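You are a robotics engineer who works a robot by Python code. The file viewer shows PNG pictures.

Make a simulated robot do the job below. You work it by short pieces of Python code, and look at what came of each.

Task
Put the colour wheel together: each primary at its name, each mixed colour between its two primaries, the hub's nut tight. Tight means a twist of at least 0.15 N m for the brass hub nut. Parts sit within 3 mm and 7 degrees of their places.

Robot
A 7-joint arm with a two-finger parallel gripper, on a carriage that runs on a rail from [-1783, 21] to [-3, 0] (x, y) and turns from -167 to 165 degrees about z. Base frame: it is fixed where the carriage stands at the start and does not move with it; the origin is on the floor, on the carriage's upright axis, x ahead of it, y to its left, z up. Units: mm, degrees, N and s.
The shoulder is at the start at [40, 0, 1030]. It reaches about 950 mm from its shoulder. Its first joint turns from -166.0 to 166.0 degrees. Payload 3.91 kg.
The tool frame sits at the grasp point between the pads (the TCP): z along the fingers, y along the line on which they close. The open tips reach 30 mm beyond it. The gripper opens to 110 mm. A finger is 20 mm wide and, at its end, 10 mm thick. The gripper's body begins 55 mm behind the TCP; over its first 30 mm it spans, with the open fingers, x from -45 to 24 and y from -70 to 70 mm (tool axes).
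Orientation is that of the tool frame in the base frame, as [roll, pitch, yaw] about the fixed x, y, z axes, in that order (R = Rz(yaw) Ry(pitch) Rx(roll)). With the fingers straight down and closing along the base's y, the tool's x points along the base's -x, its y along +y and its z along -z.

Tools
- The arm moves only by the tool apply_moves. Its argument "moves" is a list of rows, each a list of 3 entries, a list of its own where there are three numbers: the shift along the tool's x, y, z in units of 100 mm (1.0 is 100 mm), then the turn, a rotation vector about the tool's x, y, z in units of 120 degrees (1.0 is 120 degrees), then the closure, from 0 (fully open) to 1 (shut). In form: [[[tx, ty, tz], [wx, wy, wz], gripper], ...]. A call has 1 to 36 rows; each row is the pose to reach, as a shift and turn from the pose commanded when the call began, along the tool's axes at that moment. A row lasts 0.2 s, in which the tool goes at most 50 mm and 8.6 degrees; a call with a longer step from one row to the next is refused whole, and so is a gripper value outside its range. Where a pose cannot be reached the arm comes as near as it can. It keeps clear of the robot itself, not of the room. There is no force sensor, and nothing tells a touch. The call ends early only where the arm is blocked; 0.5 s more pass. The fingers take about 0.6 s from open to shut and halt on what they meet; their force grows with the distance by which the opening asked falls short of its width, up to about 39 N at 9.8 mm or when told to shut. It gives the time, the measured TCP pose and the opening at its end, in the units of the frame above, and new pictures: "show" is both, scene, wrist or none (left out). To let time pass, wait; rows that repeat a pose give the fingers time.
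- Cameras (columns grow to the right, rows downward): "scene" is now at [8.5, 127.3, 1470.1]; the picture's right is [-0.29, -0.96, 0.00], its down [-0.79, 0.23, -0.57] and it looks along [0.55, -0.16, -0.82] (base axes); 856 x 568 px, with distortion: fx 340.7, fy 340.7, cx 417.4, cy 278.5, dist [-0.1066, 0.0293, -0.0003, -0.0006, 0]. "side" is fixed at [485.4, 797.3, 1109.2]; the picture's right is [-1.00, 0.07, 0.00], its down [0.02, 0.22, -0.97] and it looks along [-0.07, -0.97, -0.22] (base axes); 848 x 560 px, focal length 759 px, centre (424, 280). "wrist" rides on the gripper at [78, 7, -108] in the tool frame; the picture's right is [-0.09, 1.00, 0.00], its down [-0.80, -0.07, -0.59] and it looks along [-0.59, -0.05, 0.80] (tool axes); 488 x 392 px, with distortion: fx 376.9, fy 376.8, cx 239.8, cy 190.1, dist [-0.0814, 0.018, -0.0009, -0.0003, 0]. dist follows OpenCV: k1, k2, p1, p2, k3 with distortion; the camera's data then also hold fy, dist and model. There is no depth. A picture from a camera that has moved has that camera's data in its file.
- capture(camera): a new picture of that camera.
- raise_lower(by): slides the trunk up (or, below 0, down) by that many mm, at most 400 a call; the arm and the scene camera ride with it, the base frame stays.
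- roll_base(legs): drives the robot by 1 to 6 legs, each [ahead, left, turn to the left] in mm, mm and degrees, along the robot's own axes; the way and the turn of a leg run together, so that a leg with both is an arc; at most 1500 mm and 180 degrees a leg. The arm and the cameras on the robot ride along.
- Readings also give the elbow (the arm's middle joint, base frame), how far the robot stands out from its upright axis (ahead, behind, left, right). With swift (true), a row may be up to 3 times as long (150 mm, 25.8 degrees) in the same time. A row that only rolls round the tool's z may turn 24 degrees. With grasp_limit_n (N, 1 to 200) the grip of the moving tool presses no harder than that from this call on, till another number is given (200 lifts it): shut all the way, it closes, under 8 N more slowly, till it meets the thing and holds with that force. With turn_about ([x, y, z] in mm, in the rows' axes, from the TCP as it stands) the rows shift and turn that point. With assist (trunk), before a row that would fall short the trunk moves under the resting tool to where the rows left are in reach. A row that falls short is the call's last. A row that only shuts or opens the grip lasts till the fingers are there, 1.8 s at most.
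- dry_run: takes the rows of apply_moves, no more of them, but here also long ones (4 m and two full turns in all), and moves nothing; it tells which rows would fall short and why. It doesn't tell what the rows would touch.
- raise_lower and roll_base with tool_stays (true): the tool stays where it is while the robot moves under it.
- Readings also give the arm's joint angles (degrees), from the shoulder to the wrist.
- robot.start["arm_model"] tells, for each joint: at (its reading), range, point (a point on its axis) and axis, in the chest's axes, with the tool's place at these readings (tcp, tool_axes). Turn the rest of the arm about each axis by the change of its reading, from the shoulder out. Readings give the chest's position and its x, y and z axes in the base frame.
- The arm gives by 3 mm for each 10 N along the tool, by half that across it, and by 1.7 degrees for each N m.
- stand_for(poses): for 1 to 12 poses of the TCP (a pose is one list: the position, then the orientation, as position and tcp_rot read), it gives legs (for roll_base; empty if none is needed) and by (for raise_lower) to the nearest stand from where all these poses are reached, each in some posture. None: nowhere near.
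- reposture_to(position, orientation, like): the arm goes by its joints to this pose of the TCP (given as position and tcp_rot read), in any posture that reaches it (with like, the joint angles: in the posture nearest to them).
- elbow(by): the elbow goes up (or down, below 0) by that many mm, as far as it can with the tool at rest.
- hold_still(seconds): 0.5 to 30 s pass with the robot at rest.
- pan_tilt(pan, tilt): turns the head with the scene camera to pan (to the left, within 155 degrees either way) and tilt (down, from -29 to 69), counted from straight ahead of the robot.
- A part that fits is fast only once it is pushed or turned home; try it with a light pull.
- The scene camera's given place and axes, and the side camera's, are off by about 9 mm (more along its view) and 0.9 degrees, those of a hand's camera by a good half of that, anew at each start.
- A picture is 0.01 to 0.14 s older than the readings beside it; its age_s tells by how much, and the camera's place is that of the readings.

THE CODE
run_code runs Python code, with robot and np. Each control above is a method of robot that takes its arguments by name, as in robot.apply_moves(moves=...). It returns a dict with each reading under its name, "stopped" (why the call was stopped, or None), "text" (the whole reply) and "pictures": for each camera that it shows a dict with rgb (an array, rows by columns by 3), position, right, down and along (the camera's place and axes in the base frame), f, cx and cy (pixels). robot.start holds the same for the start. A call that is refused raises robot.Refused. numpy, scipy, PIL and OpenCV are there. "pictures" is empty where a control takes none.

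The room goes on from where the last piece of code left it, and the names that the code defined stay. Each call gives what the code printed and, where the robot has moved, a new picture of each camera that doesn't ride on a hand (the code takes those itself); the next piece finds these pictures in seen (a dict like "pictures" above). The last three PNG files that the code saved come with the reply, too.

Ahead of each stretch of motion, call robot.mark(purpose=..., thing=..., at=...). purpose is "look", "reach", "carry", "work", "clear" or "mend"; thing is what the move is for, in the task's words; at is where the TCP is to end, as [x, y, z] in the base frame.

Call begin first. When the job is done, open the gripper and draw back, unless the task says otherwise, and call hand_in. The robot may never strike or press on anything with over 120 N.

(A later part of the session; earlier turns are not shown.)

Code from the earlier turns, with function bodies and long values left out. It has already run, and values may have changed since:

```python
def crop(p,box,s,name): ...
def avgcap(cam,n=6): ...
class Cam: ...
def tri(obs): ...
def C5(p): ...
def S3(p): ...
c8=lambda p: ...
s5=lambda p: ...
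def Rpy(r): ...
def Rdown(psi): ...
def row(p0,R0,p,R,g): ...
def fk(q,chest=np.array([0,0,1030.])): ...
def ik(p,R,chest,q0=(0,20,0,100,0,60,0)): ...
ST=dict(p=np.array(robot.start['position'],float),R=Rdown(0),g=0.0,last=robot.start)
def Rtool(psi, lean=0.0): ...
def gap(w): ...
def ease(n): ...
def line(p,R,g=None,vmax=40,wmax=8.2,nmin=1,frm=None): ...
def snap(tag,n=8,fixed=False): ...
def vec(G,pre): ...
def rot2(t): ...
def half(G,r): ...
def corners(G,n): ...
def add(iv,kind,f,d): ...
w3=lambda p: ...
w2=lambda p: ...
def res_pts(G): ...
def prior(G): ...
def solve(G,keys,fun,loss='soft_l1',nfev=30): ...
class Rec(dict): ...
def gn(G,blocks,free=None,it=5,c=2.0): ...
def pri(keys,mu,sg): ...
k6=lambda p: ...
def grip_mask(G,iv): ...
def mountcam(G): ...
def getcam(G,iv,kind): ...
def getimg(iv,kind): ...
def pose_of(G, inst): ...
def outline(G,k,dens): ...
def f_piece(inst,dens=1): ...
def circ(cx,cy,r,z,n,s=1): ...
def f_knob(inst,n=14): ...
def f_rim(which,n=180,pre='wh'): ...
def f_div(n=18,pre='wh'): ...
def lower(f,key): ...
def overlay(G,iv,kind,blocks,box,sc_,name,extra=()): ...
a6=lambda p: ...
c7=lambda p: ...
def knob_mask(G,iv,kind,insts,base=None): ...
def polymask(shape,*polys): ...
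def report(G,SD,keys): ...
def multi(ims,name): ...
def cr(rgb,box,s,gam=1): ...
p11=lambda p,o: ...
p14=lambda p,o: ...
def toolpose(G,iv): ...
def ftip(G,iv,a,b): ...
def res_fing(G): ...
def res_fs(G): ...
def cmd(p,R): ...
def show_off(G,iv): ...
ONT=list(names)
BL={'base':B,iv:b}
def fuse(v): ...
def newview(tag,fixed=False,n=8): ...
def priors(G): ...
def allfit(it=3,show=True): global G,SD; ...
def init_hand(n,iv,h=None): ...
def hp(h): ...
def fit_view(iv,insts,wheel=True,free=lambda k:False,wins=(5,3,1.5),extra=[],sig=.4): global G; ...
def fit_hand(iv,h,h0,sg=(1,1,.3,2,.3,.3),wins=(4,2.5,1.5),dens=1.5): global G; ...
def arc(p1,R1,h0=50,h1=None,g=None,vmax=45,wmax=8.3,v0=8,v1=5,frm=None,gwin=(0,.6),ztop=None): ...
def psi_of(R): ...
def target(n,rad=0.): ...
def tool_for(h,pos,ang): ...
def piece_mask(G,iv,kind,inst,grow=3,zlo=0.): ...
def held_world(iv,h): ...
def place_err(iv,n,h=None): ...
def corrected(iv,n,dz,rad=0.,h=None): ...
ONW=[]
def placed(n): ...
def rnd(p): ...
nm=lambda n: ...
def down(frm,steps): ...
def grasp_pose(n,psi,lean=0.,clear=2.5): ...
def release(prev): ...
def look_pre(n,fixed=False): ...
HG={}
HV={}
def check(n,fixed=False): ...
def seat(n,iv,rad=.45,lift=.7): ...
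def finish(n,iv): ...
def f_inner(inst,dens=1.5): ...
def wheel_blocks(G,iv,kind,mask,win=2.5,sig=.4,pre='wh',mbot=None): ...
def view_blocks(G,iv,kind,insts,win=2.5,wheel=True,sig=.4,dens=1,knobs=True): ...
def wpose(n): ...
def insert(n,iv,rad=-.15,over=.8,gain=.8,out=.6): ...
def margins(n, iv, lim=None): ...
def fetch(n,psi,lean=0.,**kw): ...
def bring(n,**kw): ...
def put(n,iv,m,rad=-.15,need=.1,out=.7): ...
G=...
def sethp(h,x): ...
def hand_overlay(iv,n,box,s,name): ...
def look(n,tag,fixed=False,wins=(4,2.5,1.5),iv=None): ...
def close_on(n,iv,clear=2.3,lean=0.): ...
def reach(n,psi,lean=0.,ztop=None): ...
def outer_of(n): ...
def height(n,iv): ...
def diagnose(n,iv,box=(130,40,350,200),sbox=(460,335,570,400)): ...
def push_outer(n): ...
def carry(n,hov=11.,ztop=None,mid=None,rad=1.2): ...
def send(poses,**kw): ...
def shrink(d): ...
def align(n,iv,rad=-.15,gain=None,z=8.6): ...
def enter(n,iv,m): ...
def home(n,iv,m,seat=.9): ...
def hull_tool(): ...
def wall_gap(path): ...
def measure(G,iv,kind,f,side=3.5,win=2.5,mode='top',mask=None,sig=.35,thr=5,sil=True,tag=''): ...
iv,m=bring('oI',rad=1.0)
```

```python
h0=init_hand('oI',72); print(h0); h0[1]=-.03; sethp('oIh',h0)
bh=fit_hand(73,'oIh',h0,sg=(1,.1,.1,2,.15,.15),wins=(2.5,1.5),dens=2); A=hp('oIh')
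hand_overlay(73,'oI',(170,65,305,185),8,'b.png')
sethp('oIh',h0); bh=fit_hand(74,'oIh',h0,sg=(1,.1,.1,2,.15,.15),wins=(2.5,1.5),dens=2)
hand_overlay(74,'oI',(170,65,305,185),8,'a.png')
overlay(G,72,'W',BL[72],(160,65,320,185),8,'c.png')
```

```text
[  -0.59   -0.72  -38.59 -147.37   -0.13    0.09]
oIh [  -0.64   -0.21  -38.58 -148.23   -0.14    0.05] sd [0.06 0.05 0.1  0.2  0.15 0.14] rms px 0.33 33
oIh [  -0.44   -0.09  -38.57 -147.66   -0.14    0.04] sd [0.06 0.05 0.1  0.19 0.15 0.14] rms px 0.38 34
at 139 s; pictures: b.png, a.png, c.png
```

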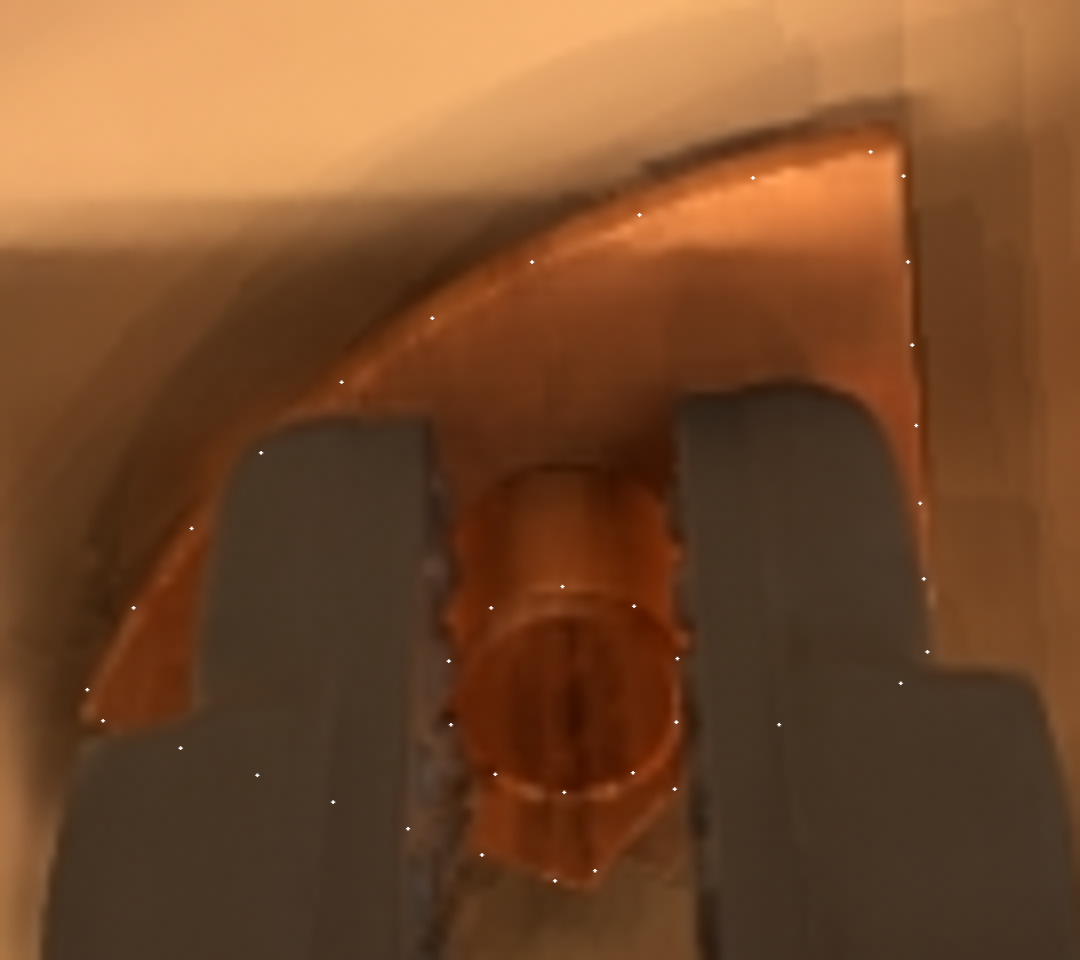

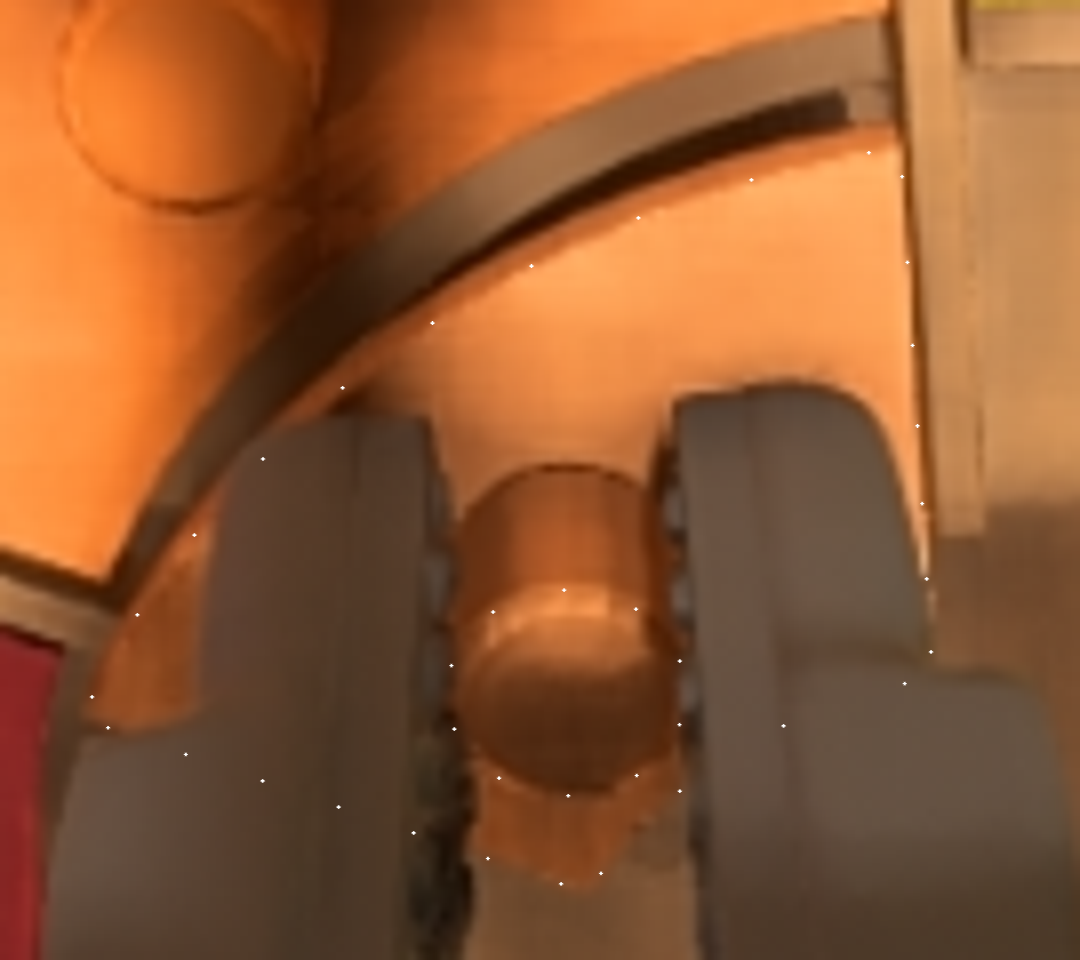

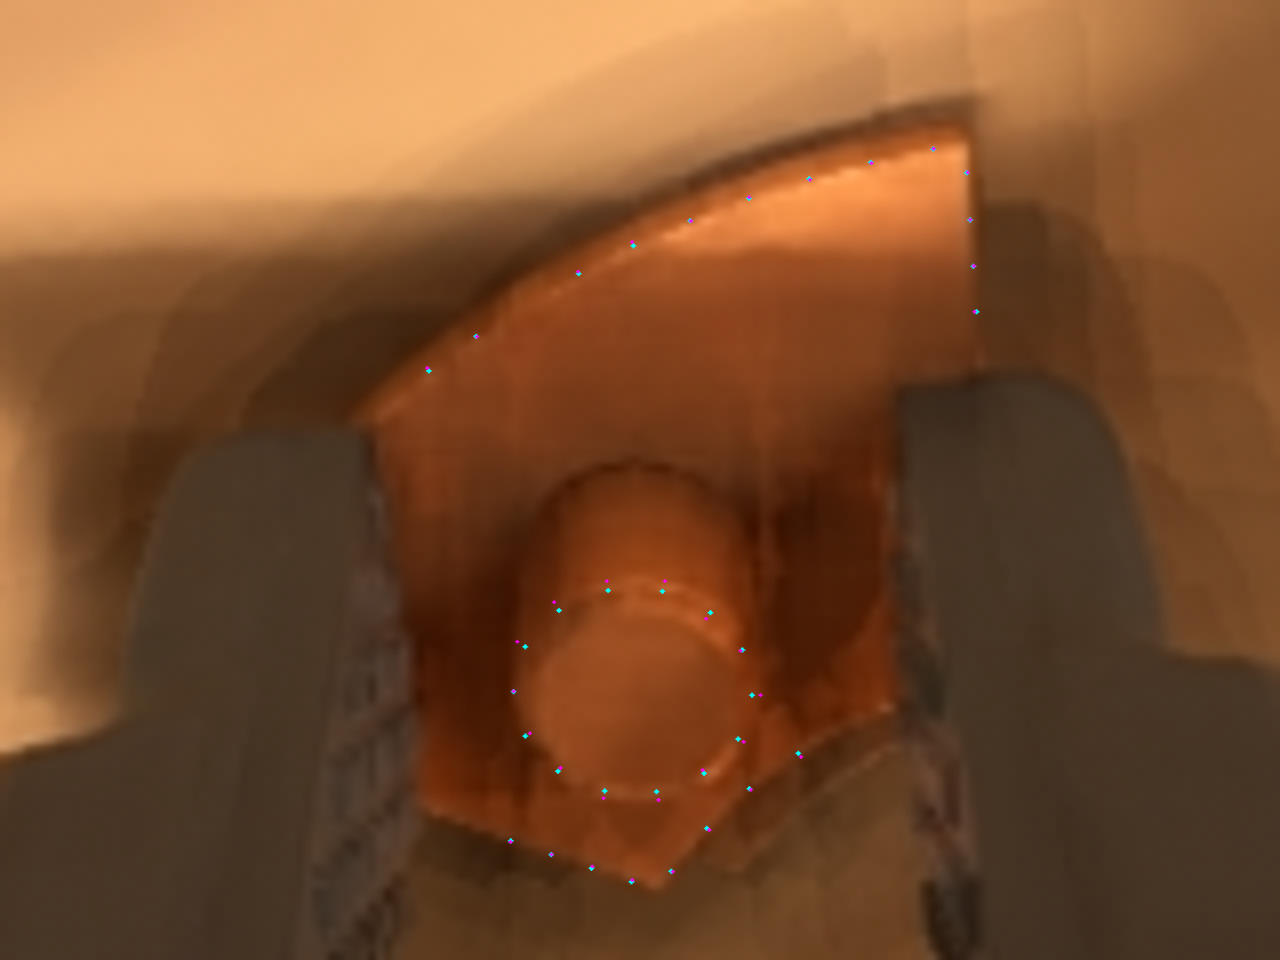

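```python
sethp('oIh',[-.5,-.08,-38.58,-147.6,-.14,.05]); HG['oI']=hp('oIh')
def close_on(n,iv,clear=2.3,lean=0.):
    Rt,tt=toolpose(G,iv); want,_=grasp_pose(n,psi_of(Rt),lean,clear); d=want-tt
    yv=Rt[:,1]; dy=d@yv; mv=yv*dy*(abs(dy)>1.8)+np.array([0,0,d[2]])*(d[2]<-1.8)
    moved=np.linalg.norm(mv)>0; h0=init_hand(n,iv)
    p=ST['p']+mv; rows=[(p,ST['R'],gap(19))] if moved else []
    send(rows+[(p,ST['R'],1.)])
    iv=newview(n+' grip'); ks=[n+a for a in 'xyt']; keep={k:G[k] for k in ks}
    if moved:
        fit_view(iv,ONT+ONW,wins=(5,3,1.5),free=lambda k:k in ks,extra=[pri(ks,[G[k] for k in ks],[.5,.5,1.])],sig=.35); show_off(G,iv)
        h0=init_hand(n,iv); G.update(keep)
    print('expected',h0); ONT.remove(n)
    h0[1]=-.05; sethp(n+'h',h0)
    bh=fit_hand(iv,n+'h',h0,sg=(.25,.1,.1,1.,.15,.15),wins=(2,1.5),dens=2); HG[n]=hp(n+'h'); HV[n]=iv
    hand_overlay(iv,n,(165,50,320,190),6,'b.png'); return iv
place_err(iv,'oI'); m=margins('oI',iv)
iv,m=enter('oI',iv,m)
```

```text
oI held-target [ 0.49  1.41 10.55] rad/tan [-0.99  1.12] ang -0.39 tilt [-0.01 -0.09]
clearances outer,+,- [ 0.91 -0.66  1.19]
t 139.6 at [433.  -67.2 865.6] err [-1.38  2.03  2.17] [ 0.13 -0.06 -0.04] open 10.4 q [33.5, 8.2, 25.7, 118.9, -4.2, 53.9, -92.5] chest [0.3, 0.1, 880.8] 
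view 75 tool [433.26 -66.64 864.31] | vs reading [ 0.26  0.56 -1.29] [-0.06  0.06  0.05] | vs cmd [-1.11  2.59  0.88] [ 0.07 -0.    0.01]
in-hand edge residual px: median 0.09  80% 0.30  n 27
oI held-target [ 1.09 -0.82  8.41] rad/tan [1.25 0.55] ang 0.16 tilt [ 0.01 -0.09]
placed rad/tan/ang: {'gM': [-0.0, -0.1, 0.7], 'yM': [0.7, 0.7, 0.3], 'bM': [0.6, 0.7, -0.0], 'oM': [0.5, -0.7, 0.0]}
clearances outer,+,- [-0.59  0.95  1.93]
t 140.5 at [431.6 -66.8 859.8] err [-2.07  1.74 -0.43] [0.13 0.04 0.12] open 10.4 q [33.4, 8.4, 25.7, 119.4, -4.4, 53.3, -92.3] chest [0.4, 0.1, 880.8] 
view 76 tool [432.04 -66.35 860.62] | vs reading [0.44 0.45 0.82] [-0.01 -0.03  0.  ] | vs cmd [-1.63  2.19  0.39] [0.13 0.   0.13]
in-hand edge residual px: median 0.17  80% 0.31  n 27
oI held-target [-0.14 -0.49  4.72] rad/tan [ 0.36 -0.36] ang 0.12 tilt [ 0.02 -0.14]
placed rad/tan/ang: {'gM': [0.0, -0.0, 0.7], 'yM': [0.7, 0.7, 0.3]}
clearances outer,+,- [0.87 1.3  0.7 ]
at 141 s; pictures: scene, side, a.png
```

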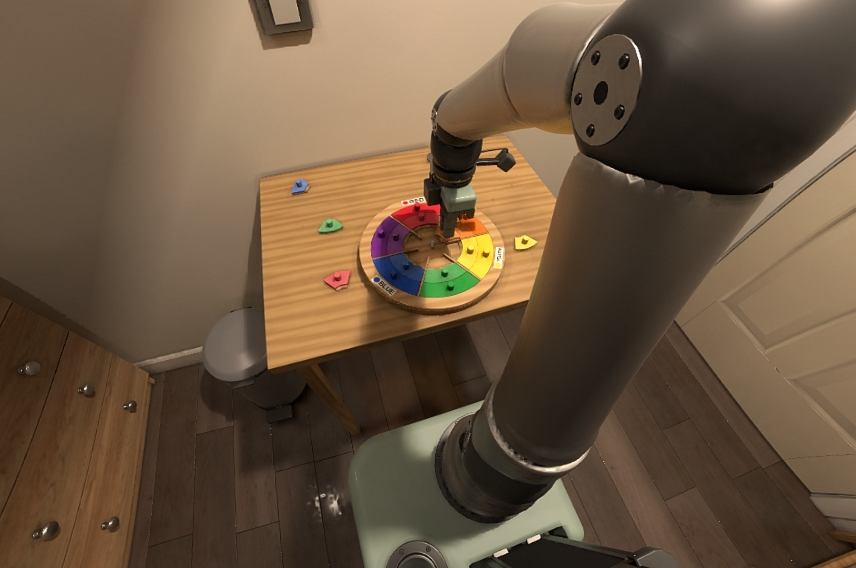

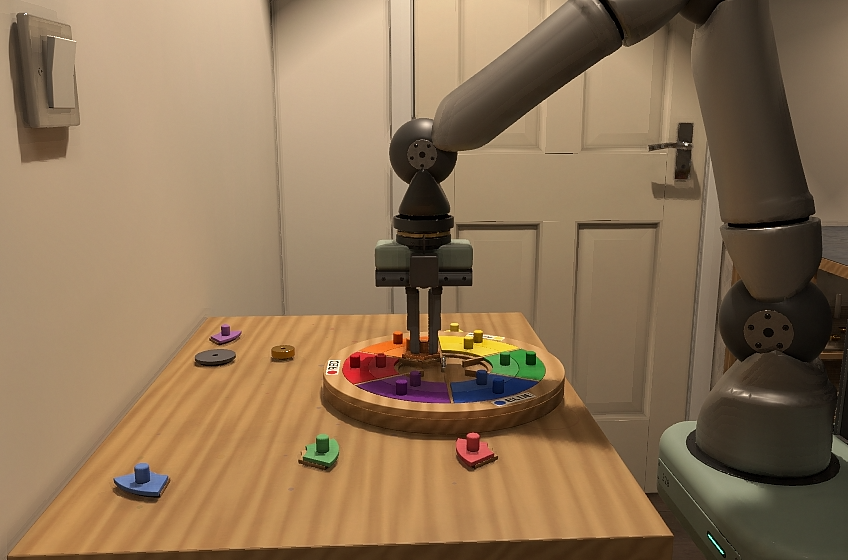

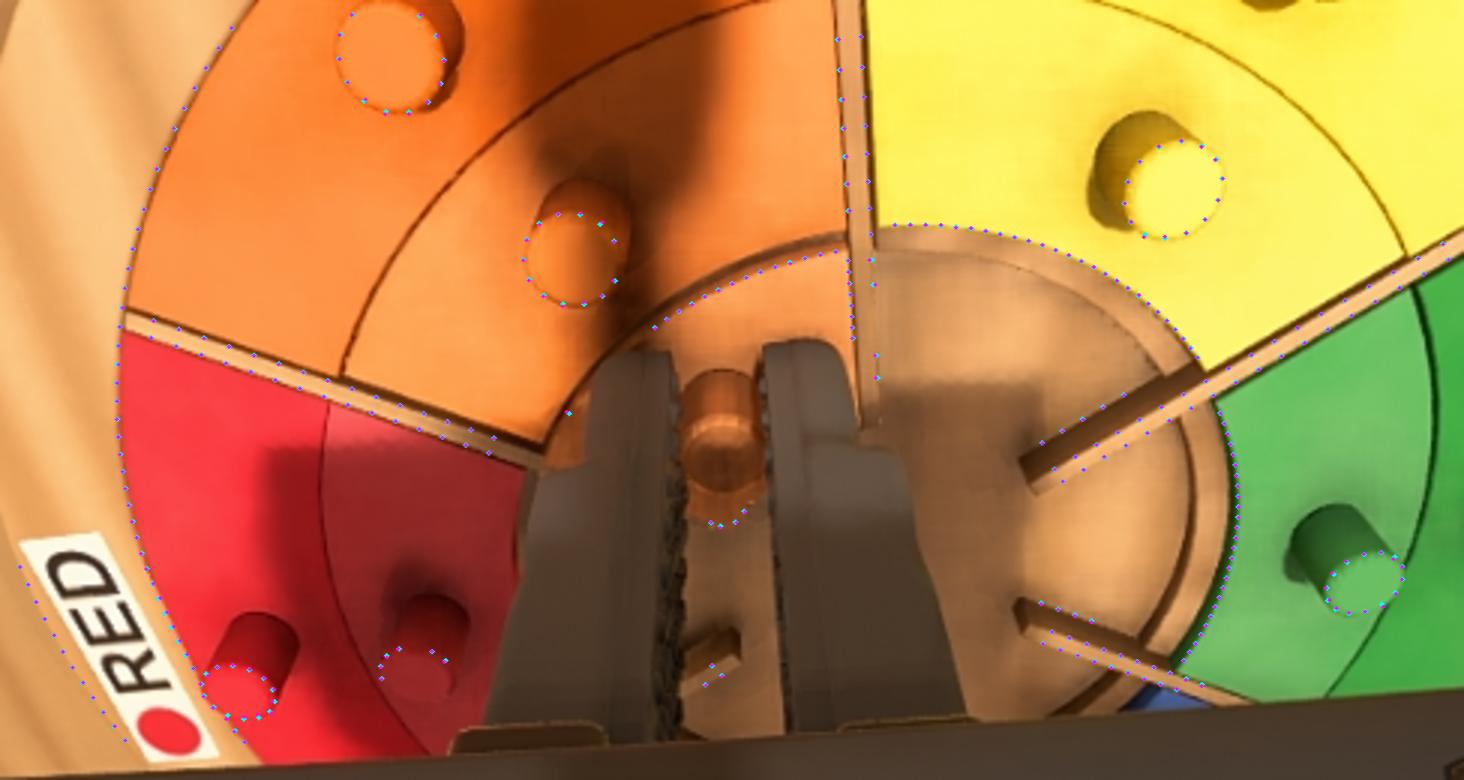

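```python
def home(n,iv,m,seat=.9):
    rin=max(min(wpose(outer_of(n))[0]-.15,.3),-1.35)
    for k in range(3):
        if m[0]>0.05: break
        p,R=corrected(iv,n,4.6,rin); p0=ST['p']; p[:2]=p0[:2]+.8*(p-p0)[:2]; p[2]=min(p[2],p0[2]+.5)
        send([(p,R,1.)]); iv=look(n,n+' in2'); m=margins(n,iv)
    p0=ST['p'].copy(); pa,R=corrected(iv,n,2.3,rin); pb,_=corrected(iv,n,1.0,seat); pc,_=corrected(iv,n,-.9,seat)
    d=(pa-p0)[:2]; off=d-shrink(d)
    for q in (pa,pb,pc): q[:2]-=off
    send([(np.r_[pa[:2],min(p0[2],pa[2]+1.5)],R,1.),(pa,R,1.),(pb,R,1.),(pc,R,1.)])
    iv=check(n); print('height %.2f'%height(n,iv))
    return iv
iv=home('oI',iv,m,seat=1.0)
```

```text
t 141.5 at [431.6 -67.8 855.3] err [-2.56  1.23  0.69] [0.13 0.04 0.14] open 10.4 q [33.3, 8.9, 25.6, 119.6, -4.6, 52.6, -92.2] chest [0.2, 0.1, 880.9] 
view 77 tool [432.34 -67.12 856.14] | vs reading [0.74 0.68 0.84] [-0.04 -0.06  0.09] | vs cmd [-1.82  1.91  1.53] [ 0.09 -0.02  0.23]
oI held-target [ 0.18 -1.29  0.23] rad/tan [ 1.21 -0.47] ang 0.11 tilt [-0.   -0.11]
height 0.23
at 142 s; pictures: scene, side, a.png
```

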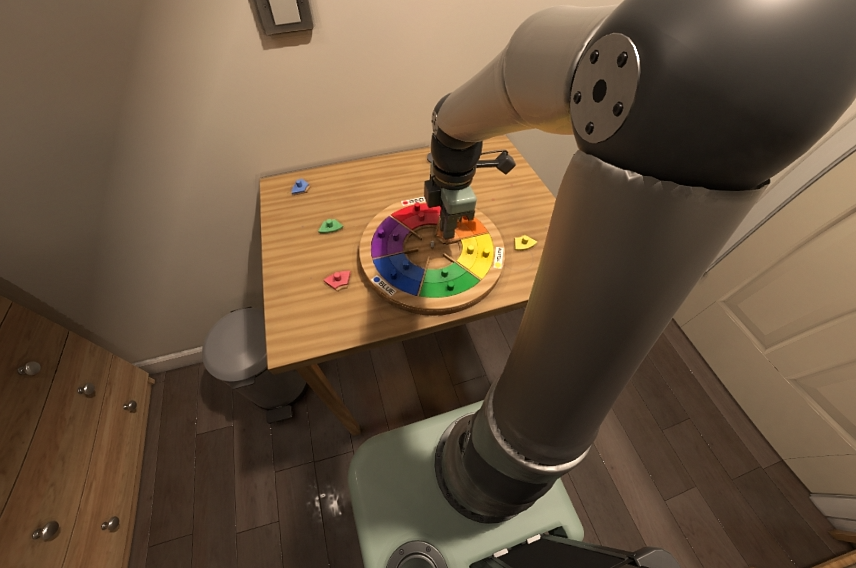

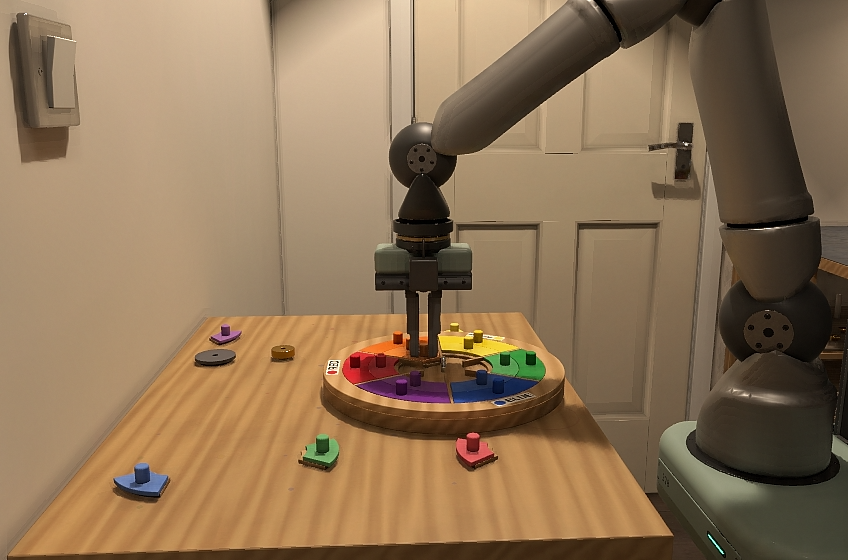

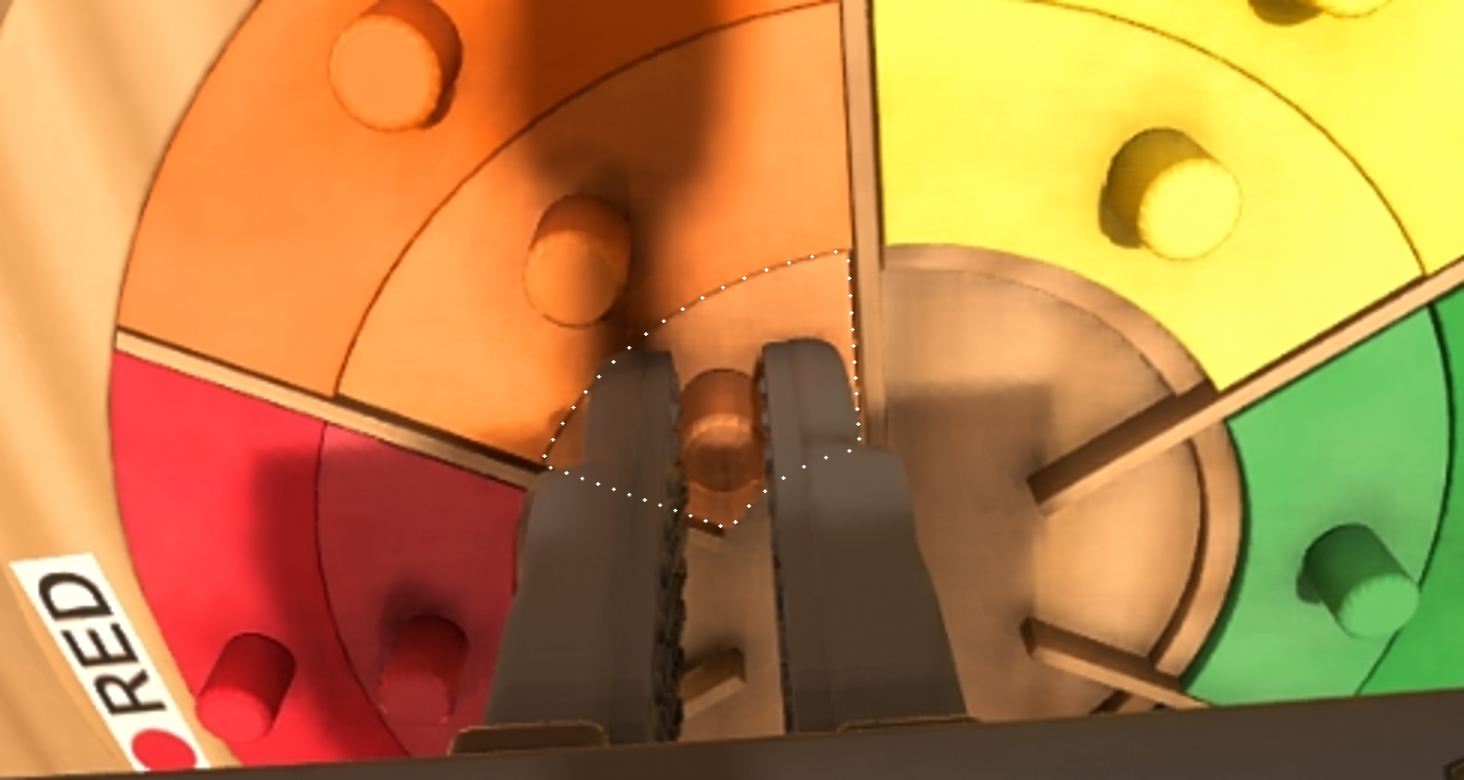

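```python
finish('oI',iv); push_outer('oI')
pt,Rt=grasp_pose('pI',0,10); print(wall_gap(arc(pt+(0,0,12),Rt,ztop=895)+[(pt,Rt,0)]))
fetch('pI',0,10)
iv,m=bring('pI',rad=1.0)
```

```text
t 142.1 at [431.6 -67.8 855.3] err [-2.56  1.23  0.69] [0.13 0.04 0.14] open 24.7 q [33.3, 8.8, 25.6, 119.7, -4.6, 52.6, -92.2] chest [0.3, 0.1, 880.8] 
max x 729, above z 1060: 702
t 145.8 at [ 693.8 -230.4  840. ] err [-0.82  1.72  0.33] [-0.2   0.2   0.12] open 24.7 q [23.9, 47.2, 7.2, 60.0, -2.3, 63.6, -18.7] chest [0.1, 0.1, 879.3] 
view 78 tool [ 693.81 -229.65  840.17] | vs reading [0.01 0.75 0.17] [-0.   -0.    0.09] | vs cmd [-0.81  2.47  0.5 ] [-0.2  0.2  0.2]
in tool [ -1.21  -0.51 -40.97 156.31   0.23   9.9 ]
t 146.3 at [ 693.7 -230.3  840. ] err [-0.92  1.82  0.33] [-0.2   0.2   0.12] open 10.4 q [23.9, 47.2, 7.2, 60.0, -2.3, 63.5, -18.7] chest [0.1, 0.1, 879.3] 
expected [ -1.21  -0.51 -40.97 156.31   0.23   9.9 ]
pIh [ -0.93   0.14 -40.99 156.34   0.22   9.9 ] sd [0.05 0.05 0.1  0.16 0.15 0.15] rms px 0.35 40
carry to [434.01  10.36 869.06] psi -97.07014699269568
t 150.0 at [434.9  11.6 868.9] err [-0.71  3.34  0.94] [0.12 0.21 0.15] open 10.4 q [-14.0, 7.8, -8.1, 118.1, -9.9, 57.1, 108.5] chest [0.2, 0.1, 879.3] 
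view 80 tool [434.77  11.22 868.81] | vs reading [-0.13 -0.38 -0.09] [ 0.04 -0.03  0.03] | vs cmd [-0.85  2.96  0.85] [0.16 0.18 0.18]
in-hand edge residual px: median 0.29  80% 0.55  n 30
pI held-target [ 1.18  1.83 10.74] rad/tan [ 2.18 -0.08] ang 0.13 tilt [ 0.13 -0.16]
placed rad/tan/ang: {'gM': [-0.1, -0.0, 0.7], 'rM': [0.8, -0.8, -0.4], 'bM': [0.4, 0.8, 0.0], 'pM': [-0.2, 0.3, -0.1], 'oI': [1.2, -0.5, 0.1]}
clearances outer,+,- [-1.84  1.97  1.84]
at 150 s; pictures: scene, side, b.png, a.png
```

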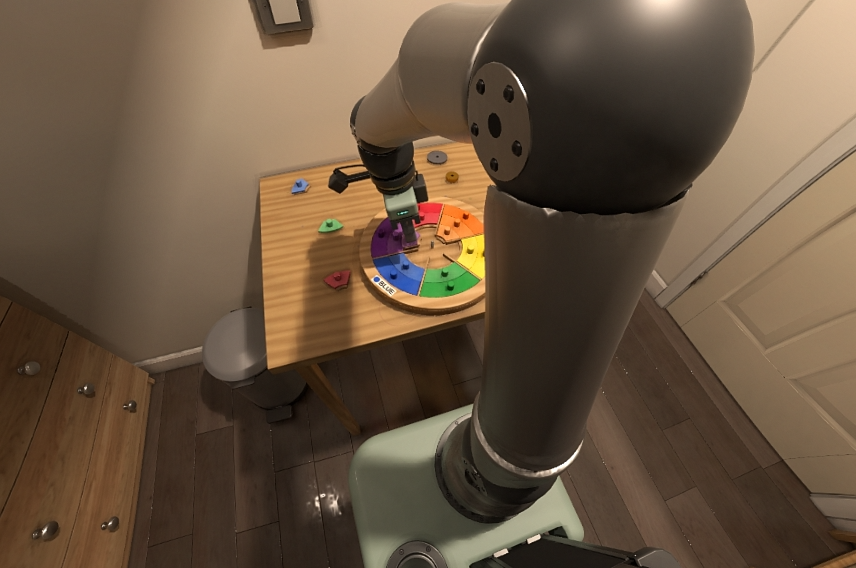

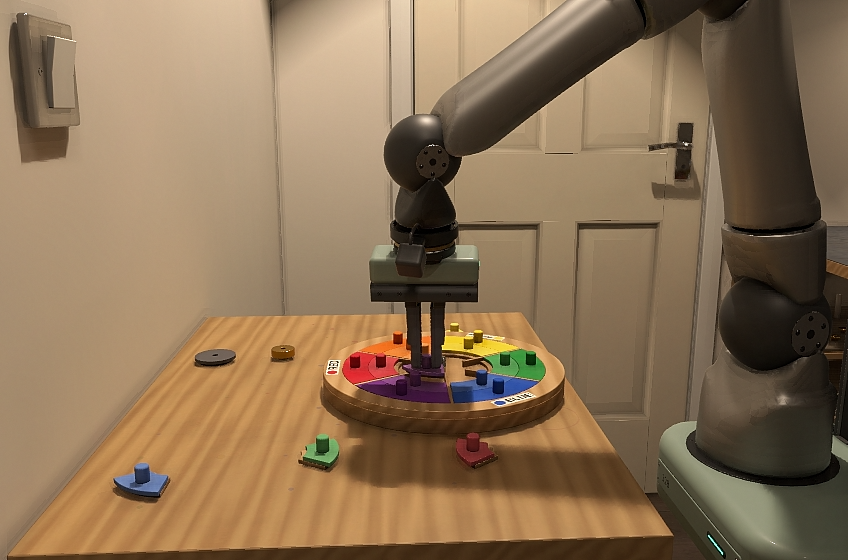

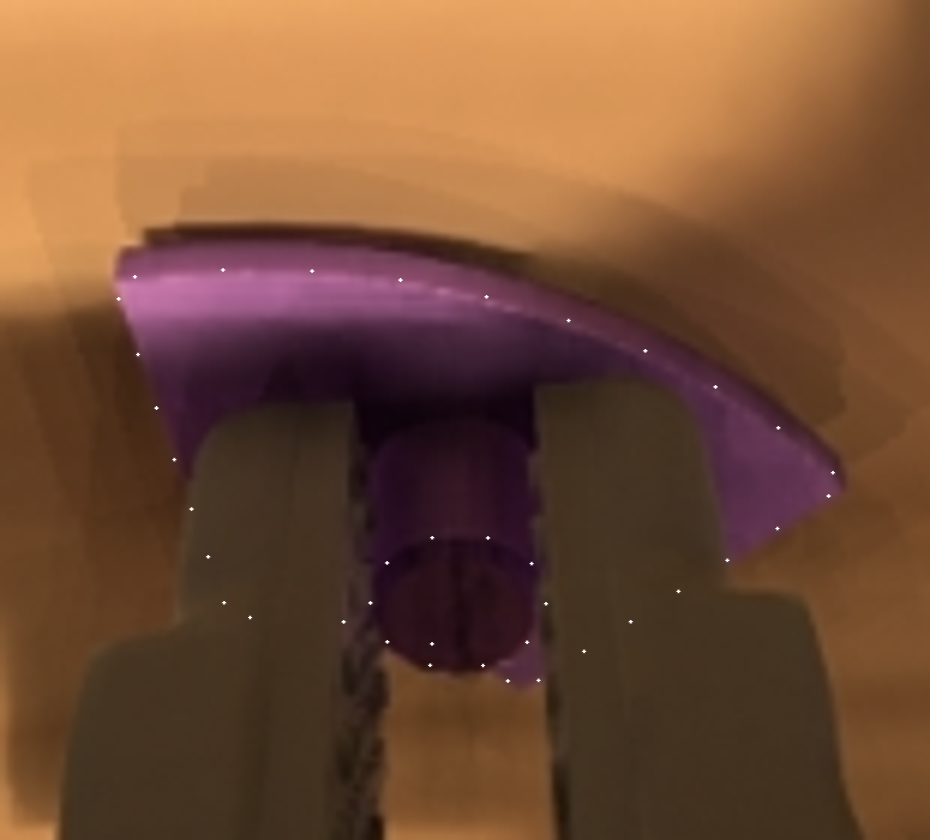

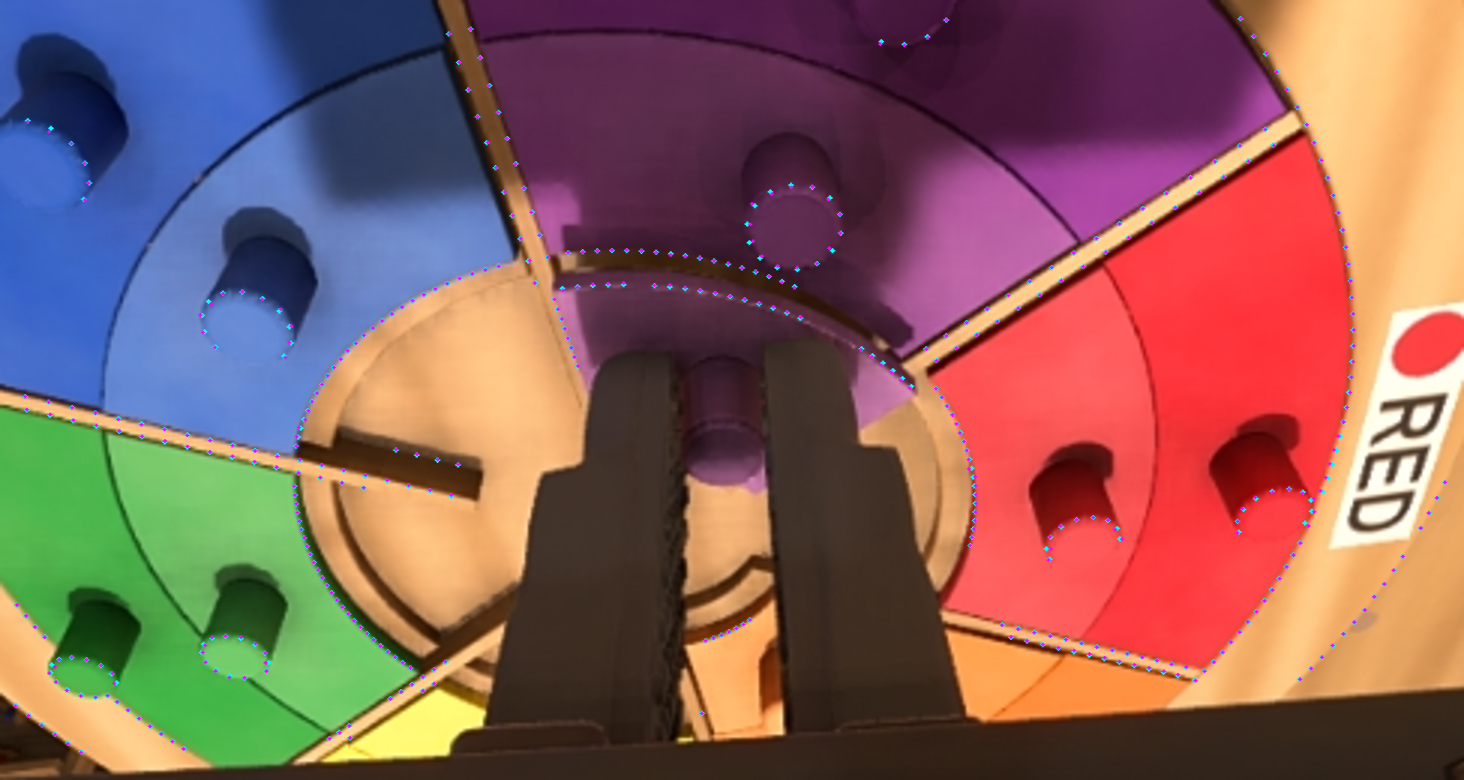

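```python
def enter(n,iv,m):
    rin=max(min(wpose(outer_of(n))[0]-.1,.3),-1.3)
    if m[1:].min()<-.3: iv,m=align(n,iv,1.2,z=9.)
    p0=ST['p'].copy(); pa,R=corrected(iv,n,8.5,1.1); pb,_=corrected(iv,n,6.8,.9); pc,_=corrected(iv,n,5.4,max(rin,-.5)+.2)
    d=(pa-p0)[:2]; off=d-shrink(d)
    for q in (pa,pb,pc): q[:2]-=off
    pa[2]=min(pa[2],p0[2])
    send([(pa,R,1.),(pb,R,1.),(pc,R,1.)])
    iv=look(n,n+' in'); return iv,margins(n,iv)
def resid(n,iv):
    h=n+'h'; bh=measure(G,iv,'H',f_piece(h,1.5),win=2.5,mask=knob_mask(G,iv,'W',[h],grip_mask(G,iv)),thr=3); return np.median(np.abs(bh(G)/bh.W))
def put_in(n,iv,m,seat=1.):
    iv,m=enter(n,iv,m)
    if resid(n,iv)<.6 and height(n,iv)<6.8: return home(n,iv,m,seat)
    print('CHECK NEEDED'); return iv
iv=put_in('pI',iv,m,1.1)
```

```text
t 150.9 at [432.9   9.4 863.9] err [-1.78  2.64  1.28] [0.19 0.   0.32] open 10.4 q [-13.8, 7.9, -8.3, 118.9, -10.0, 56.1, 108.4] chest [0.1, 0.1, 879.3] 
view 81 tool [432.93   8.74 863.62] | vs reading [ 0.03 -0.66 -0.28] [-0.    0.1   0.05] | vs cmd [-1.75  1.98  1.  ] [0.19 0.11 0.36]
in-hand edge residual px: median 0.26  80% 0.45  n 31
pI held-target [-0.6  -0.63  5.55] rad/tan [-0.85  0.2 ] ang 0.18 tilt [ 0.06 -0.19]
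placed rad/tan/ang: {'gM': [-0.1, -0.0, 0.7], 'rM': [0.7, -0.8, -0.3], 'bM': [0.4, 0.8, 0.1], 'pM': [-0.3, 0.2, -0.2], 'oI': [1.2, -0.5, 0.1]}
clearances outer,+,- [0.99 0.2  0.56]
t 152.1 at [432.8  10.2 858.6] err [-2.86  2.    2.43] [ 0.11  0.11 -0.02] open 10.4 q [-14.0, 8.6, -8.2, 119.1, -10.1, 55.4, 109.2] chest [-0.1, 0.1, 879.4] 
view 82 tool [433.67  10.11 858.09] | vs reading [ 0.87 -0.09 -0.51] [-0.    0.03  0.08] | vs cmd [-1.99  1.91  1.93] [0.1  0.14 0.07]
pI held-target [0.07 0.68 0.03] rad/tan [0.62 0.28] ang -0.30 tilt [ 0.09 -0.1 ]
height 0.03
at 152 s; pictures: scene, side, a.png
```

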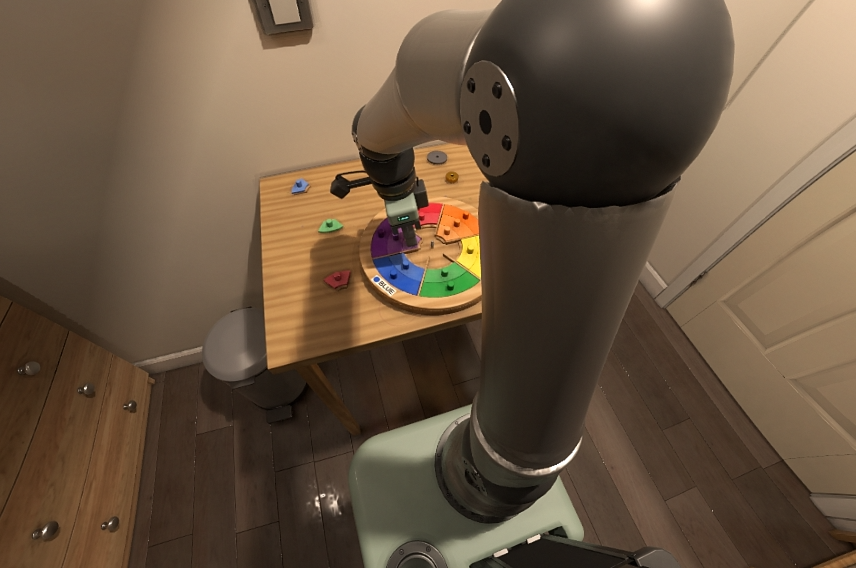

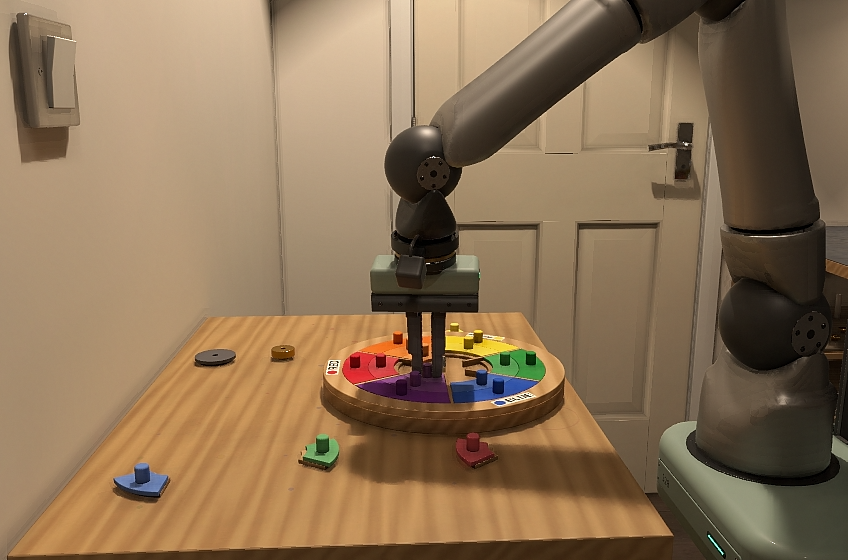

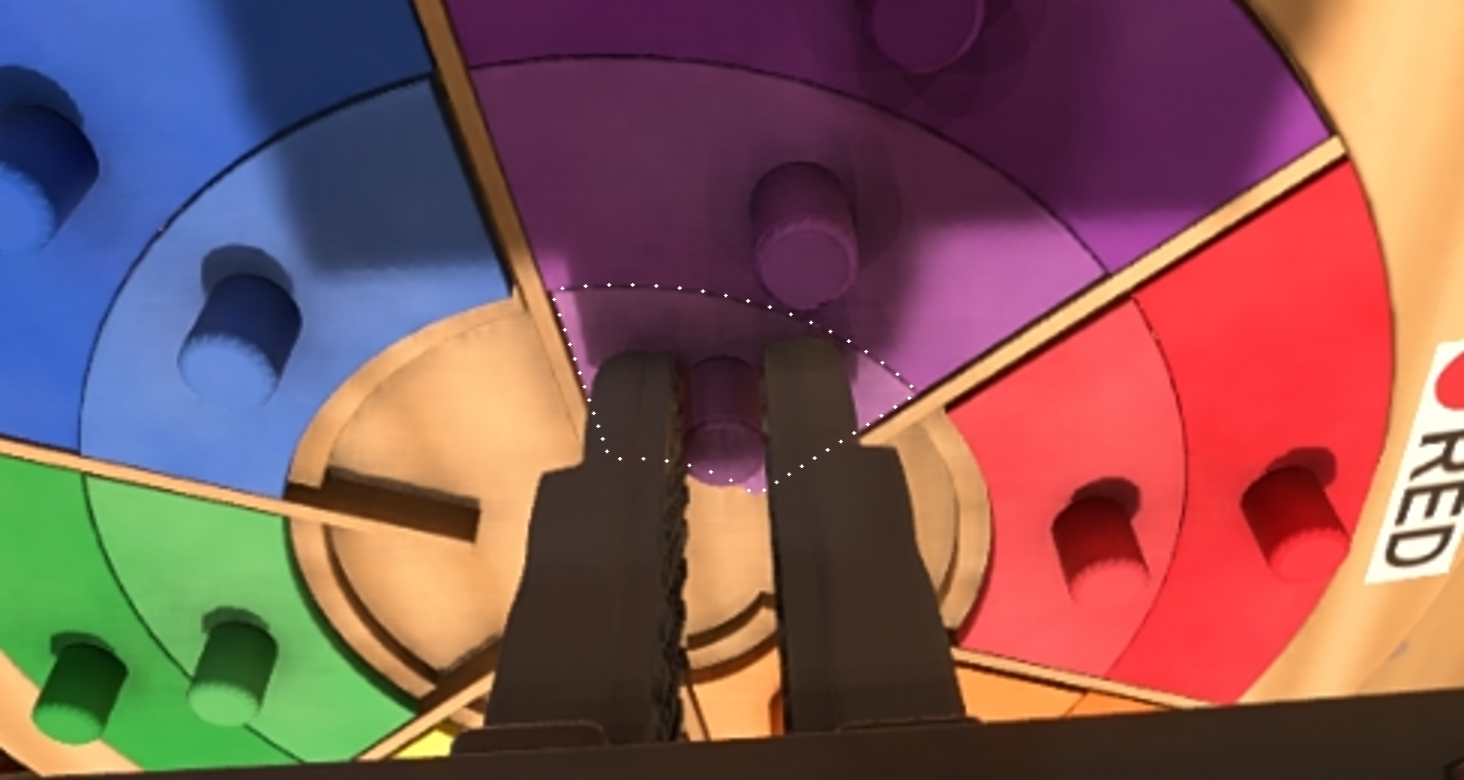

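```python
finish('pI',iv); push_outer('pI')
fetch('yI',-20)
OFFW=dict(p=np.array([-1.3,2.3,1.1]),r=np.array([0,.05,.1]))
iv,m=bring('yI',rad=1.0)
```

```text
t 152.7 at [433.5   9.9 856.8] err [-2.16  1.7   0.63] [ 0.01  0.12 -0.02] open 24.3 q [-14.0, 8.7, -8.2, 119.2, -10.1, 55.2, 109.3] chest [-0.0, 0.1, 879.3] 
t 156.0 at [ 381.5 -215.3  839.5] err [0.13 1.9  1.11] [ 0.16  0.25 -0.15] open 24.3 q [12.2, 10.8, -22.3, 119.9, 5.4, 50.3, -17.3] chest [0.2, 0.0, 879.3] 
view 83 tool [ 381.38 -216.15  838.64] | vs reading [-0.12 -0.85 -0.86] [-0.06  0.    0.15] | vs cmd [0.01 1.05 0.25] [0.1  0.26 0.  ]
in tool [  -1.84    0.51  -39.23 -155.32   -0.04   -0.18]
t 156.6 at [ 381.5 -215.1  839.9] err [0.13 2.1  1.51] [ 0.13  0.16 -0.15] open 10.3 q [12.2, 10.8, -22.3, 119.9, 5.4, 50.4, -17.3] chest [0.1, 0.1, 879.3] 
expected [  -1.84    0.51  -39.23 -155.32   -0.04   -0.18]
yIh [  -2.06   -0.28  -39.3  -155.77   -0.12   -0.08] sd [0.05 0.04 0.1  0.15 0.15 0.15] rms px 0.32 45
carry to [391.76 -65.19 867.62] psi 35.05859698893538
t 159.4 at [391.4 -64.6 867.1] err [-1.66  2.89  0.58] [ 0.33  0.06 -0.16] open 10.3 q [0.6, 1.5, -10.2, 125.5, 0.7, 53.2, -46.1] chest [0.1, 0.1, 879.3] 
view 85 tool [391.51 -64.9  866.96] | vs reading [ 0.11 -0.3  -0.14] [-0.02  0.03  0.09] | vs cmd [-1.55  2.59  0.43] [ 0.3   0.09 -0.07]
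in-hand edge residual px: median 0.45  80% 0.60  n 34
yI held-target [-0.8  -0.36 10.33] rad/tan [ 0.71 -0.5 ] ang -0.17 tilt [ 0.04 -0.3 ]
placed rad/tan/ang: {'gM': [-0.0, 0.0, 0.9], 'yM': [0.7, 0.2, 0.1], 'bM': [0.4, 0.7, 0.0]}
clearances outer,+,- [0.4  1.62 0.73]
at 159 s; pictures: scene, side, b.png, a.png
```

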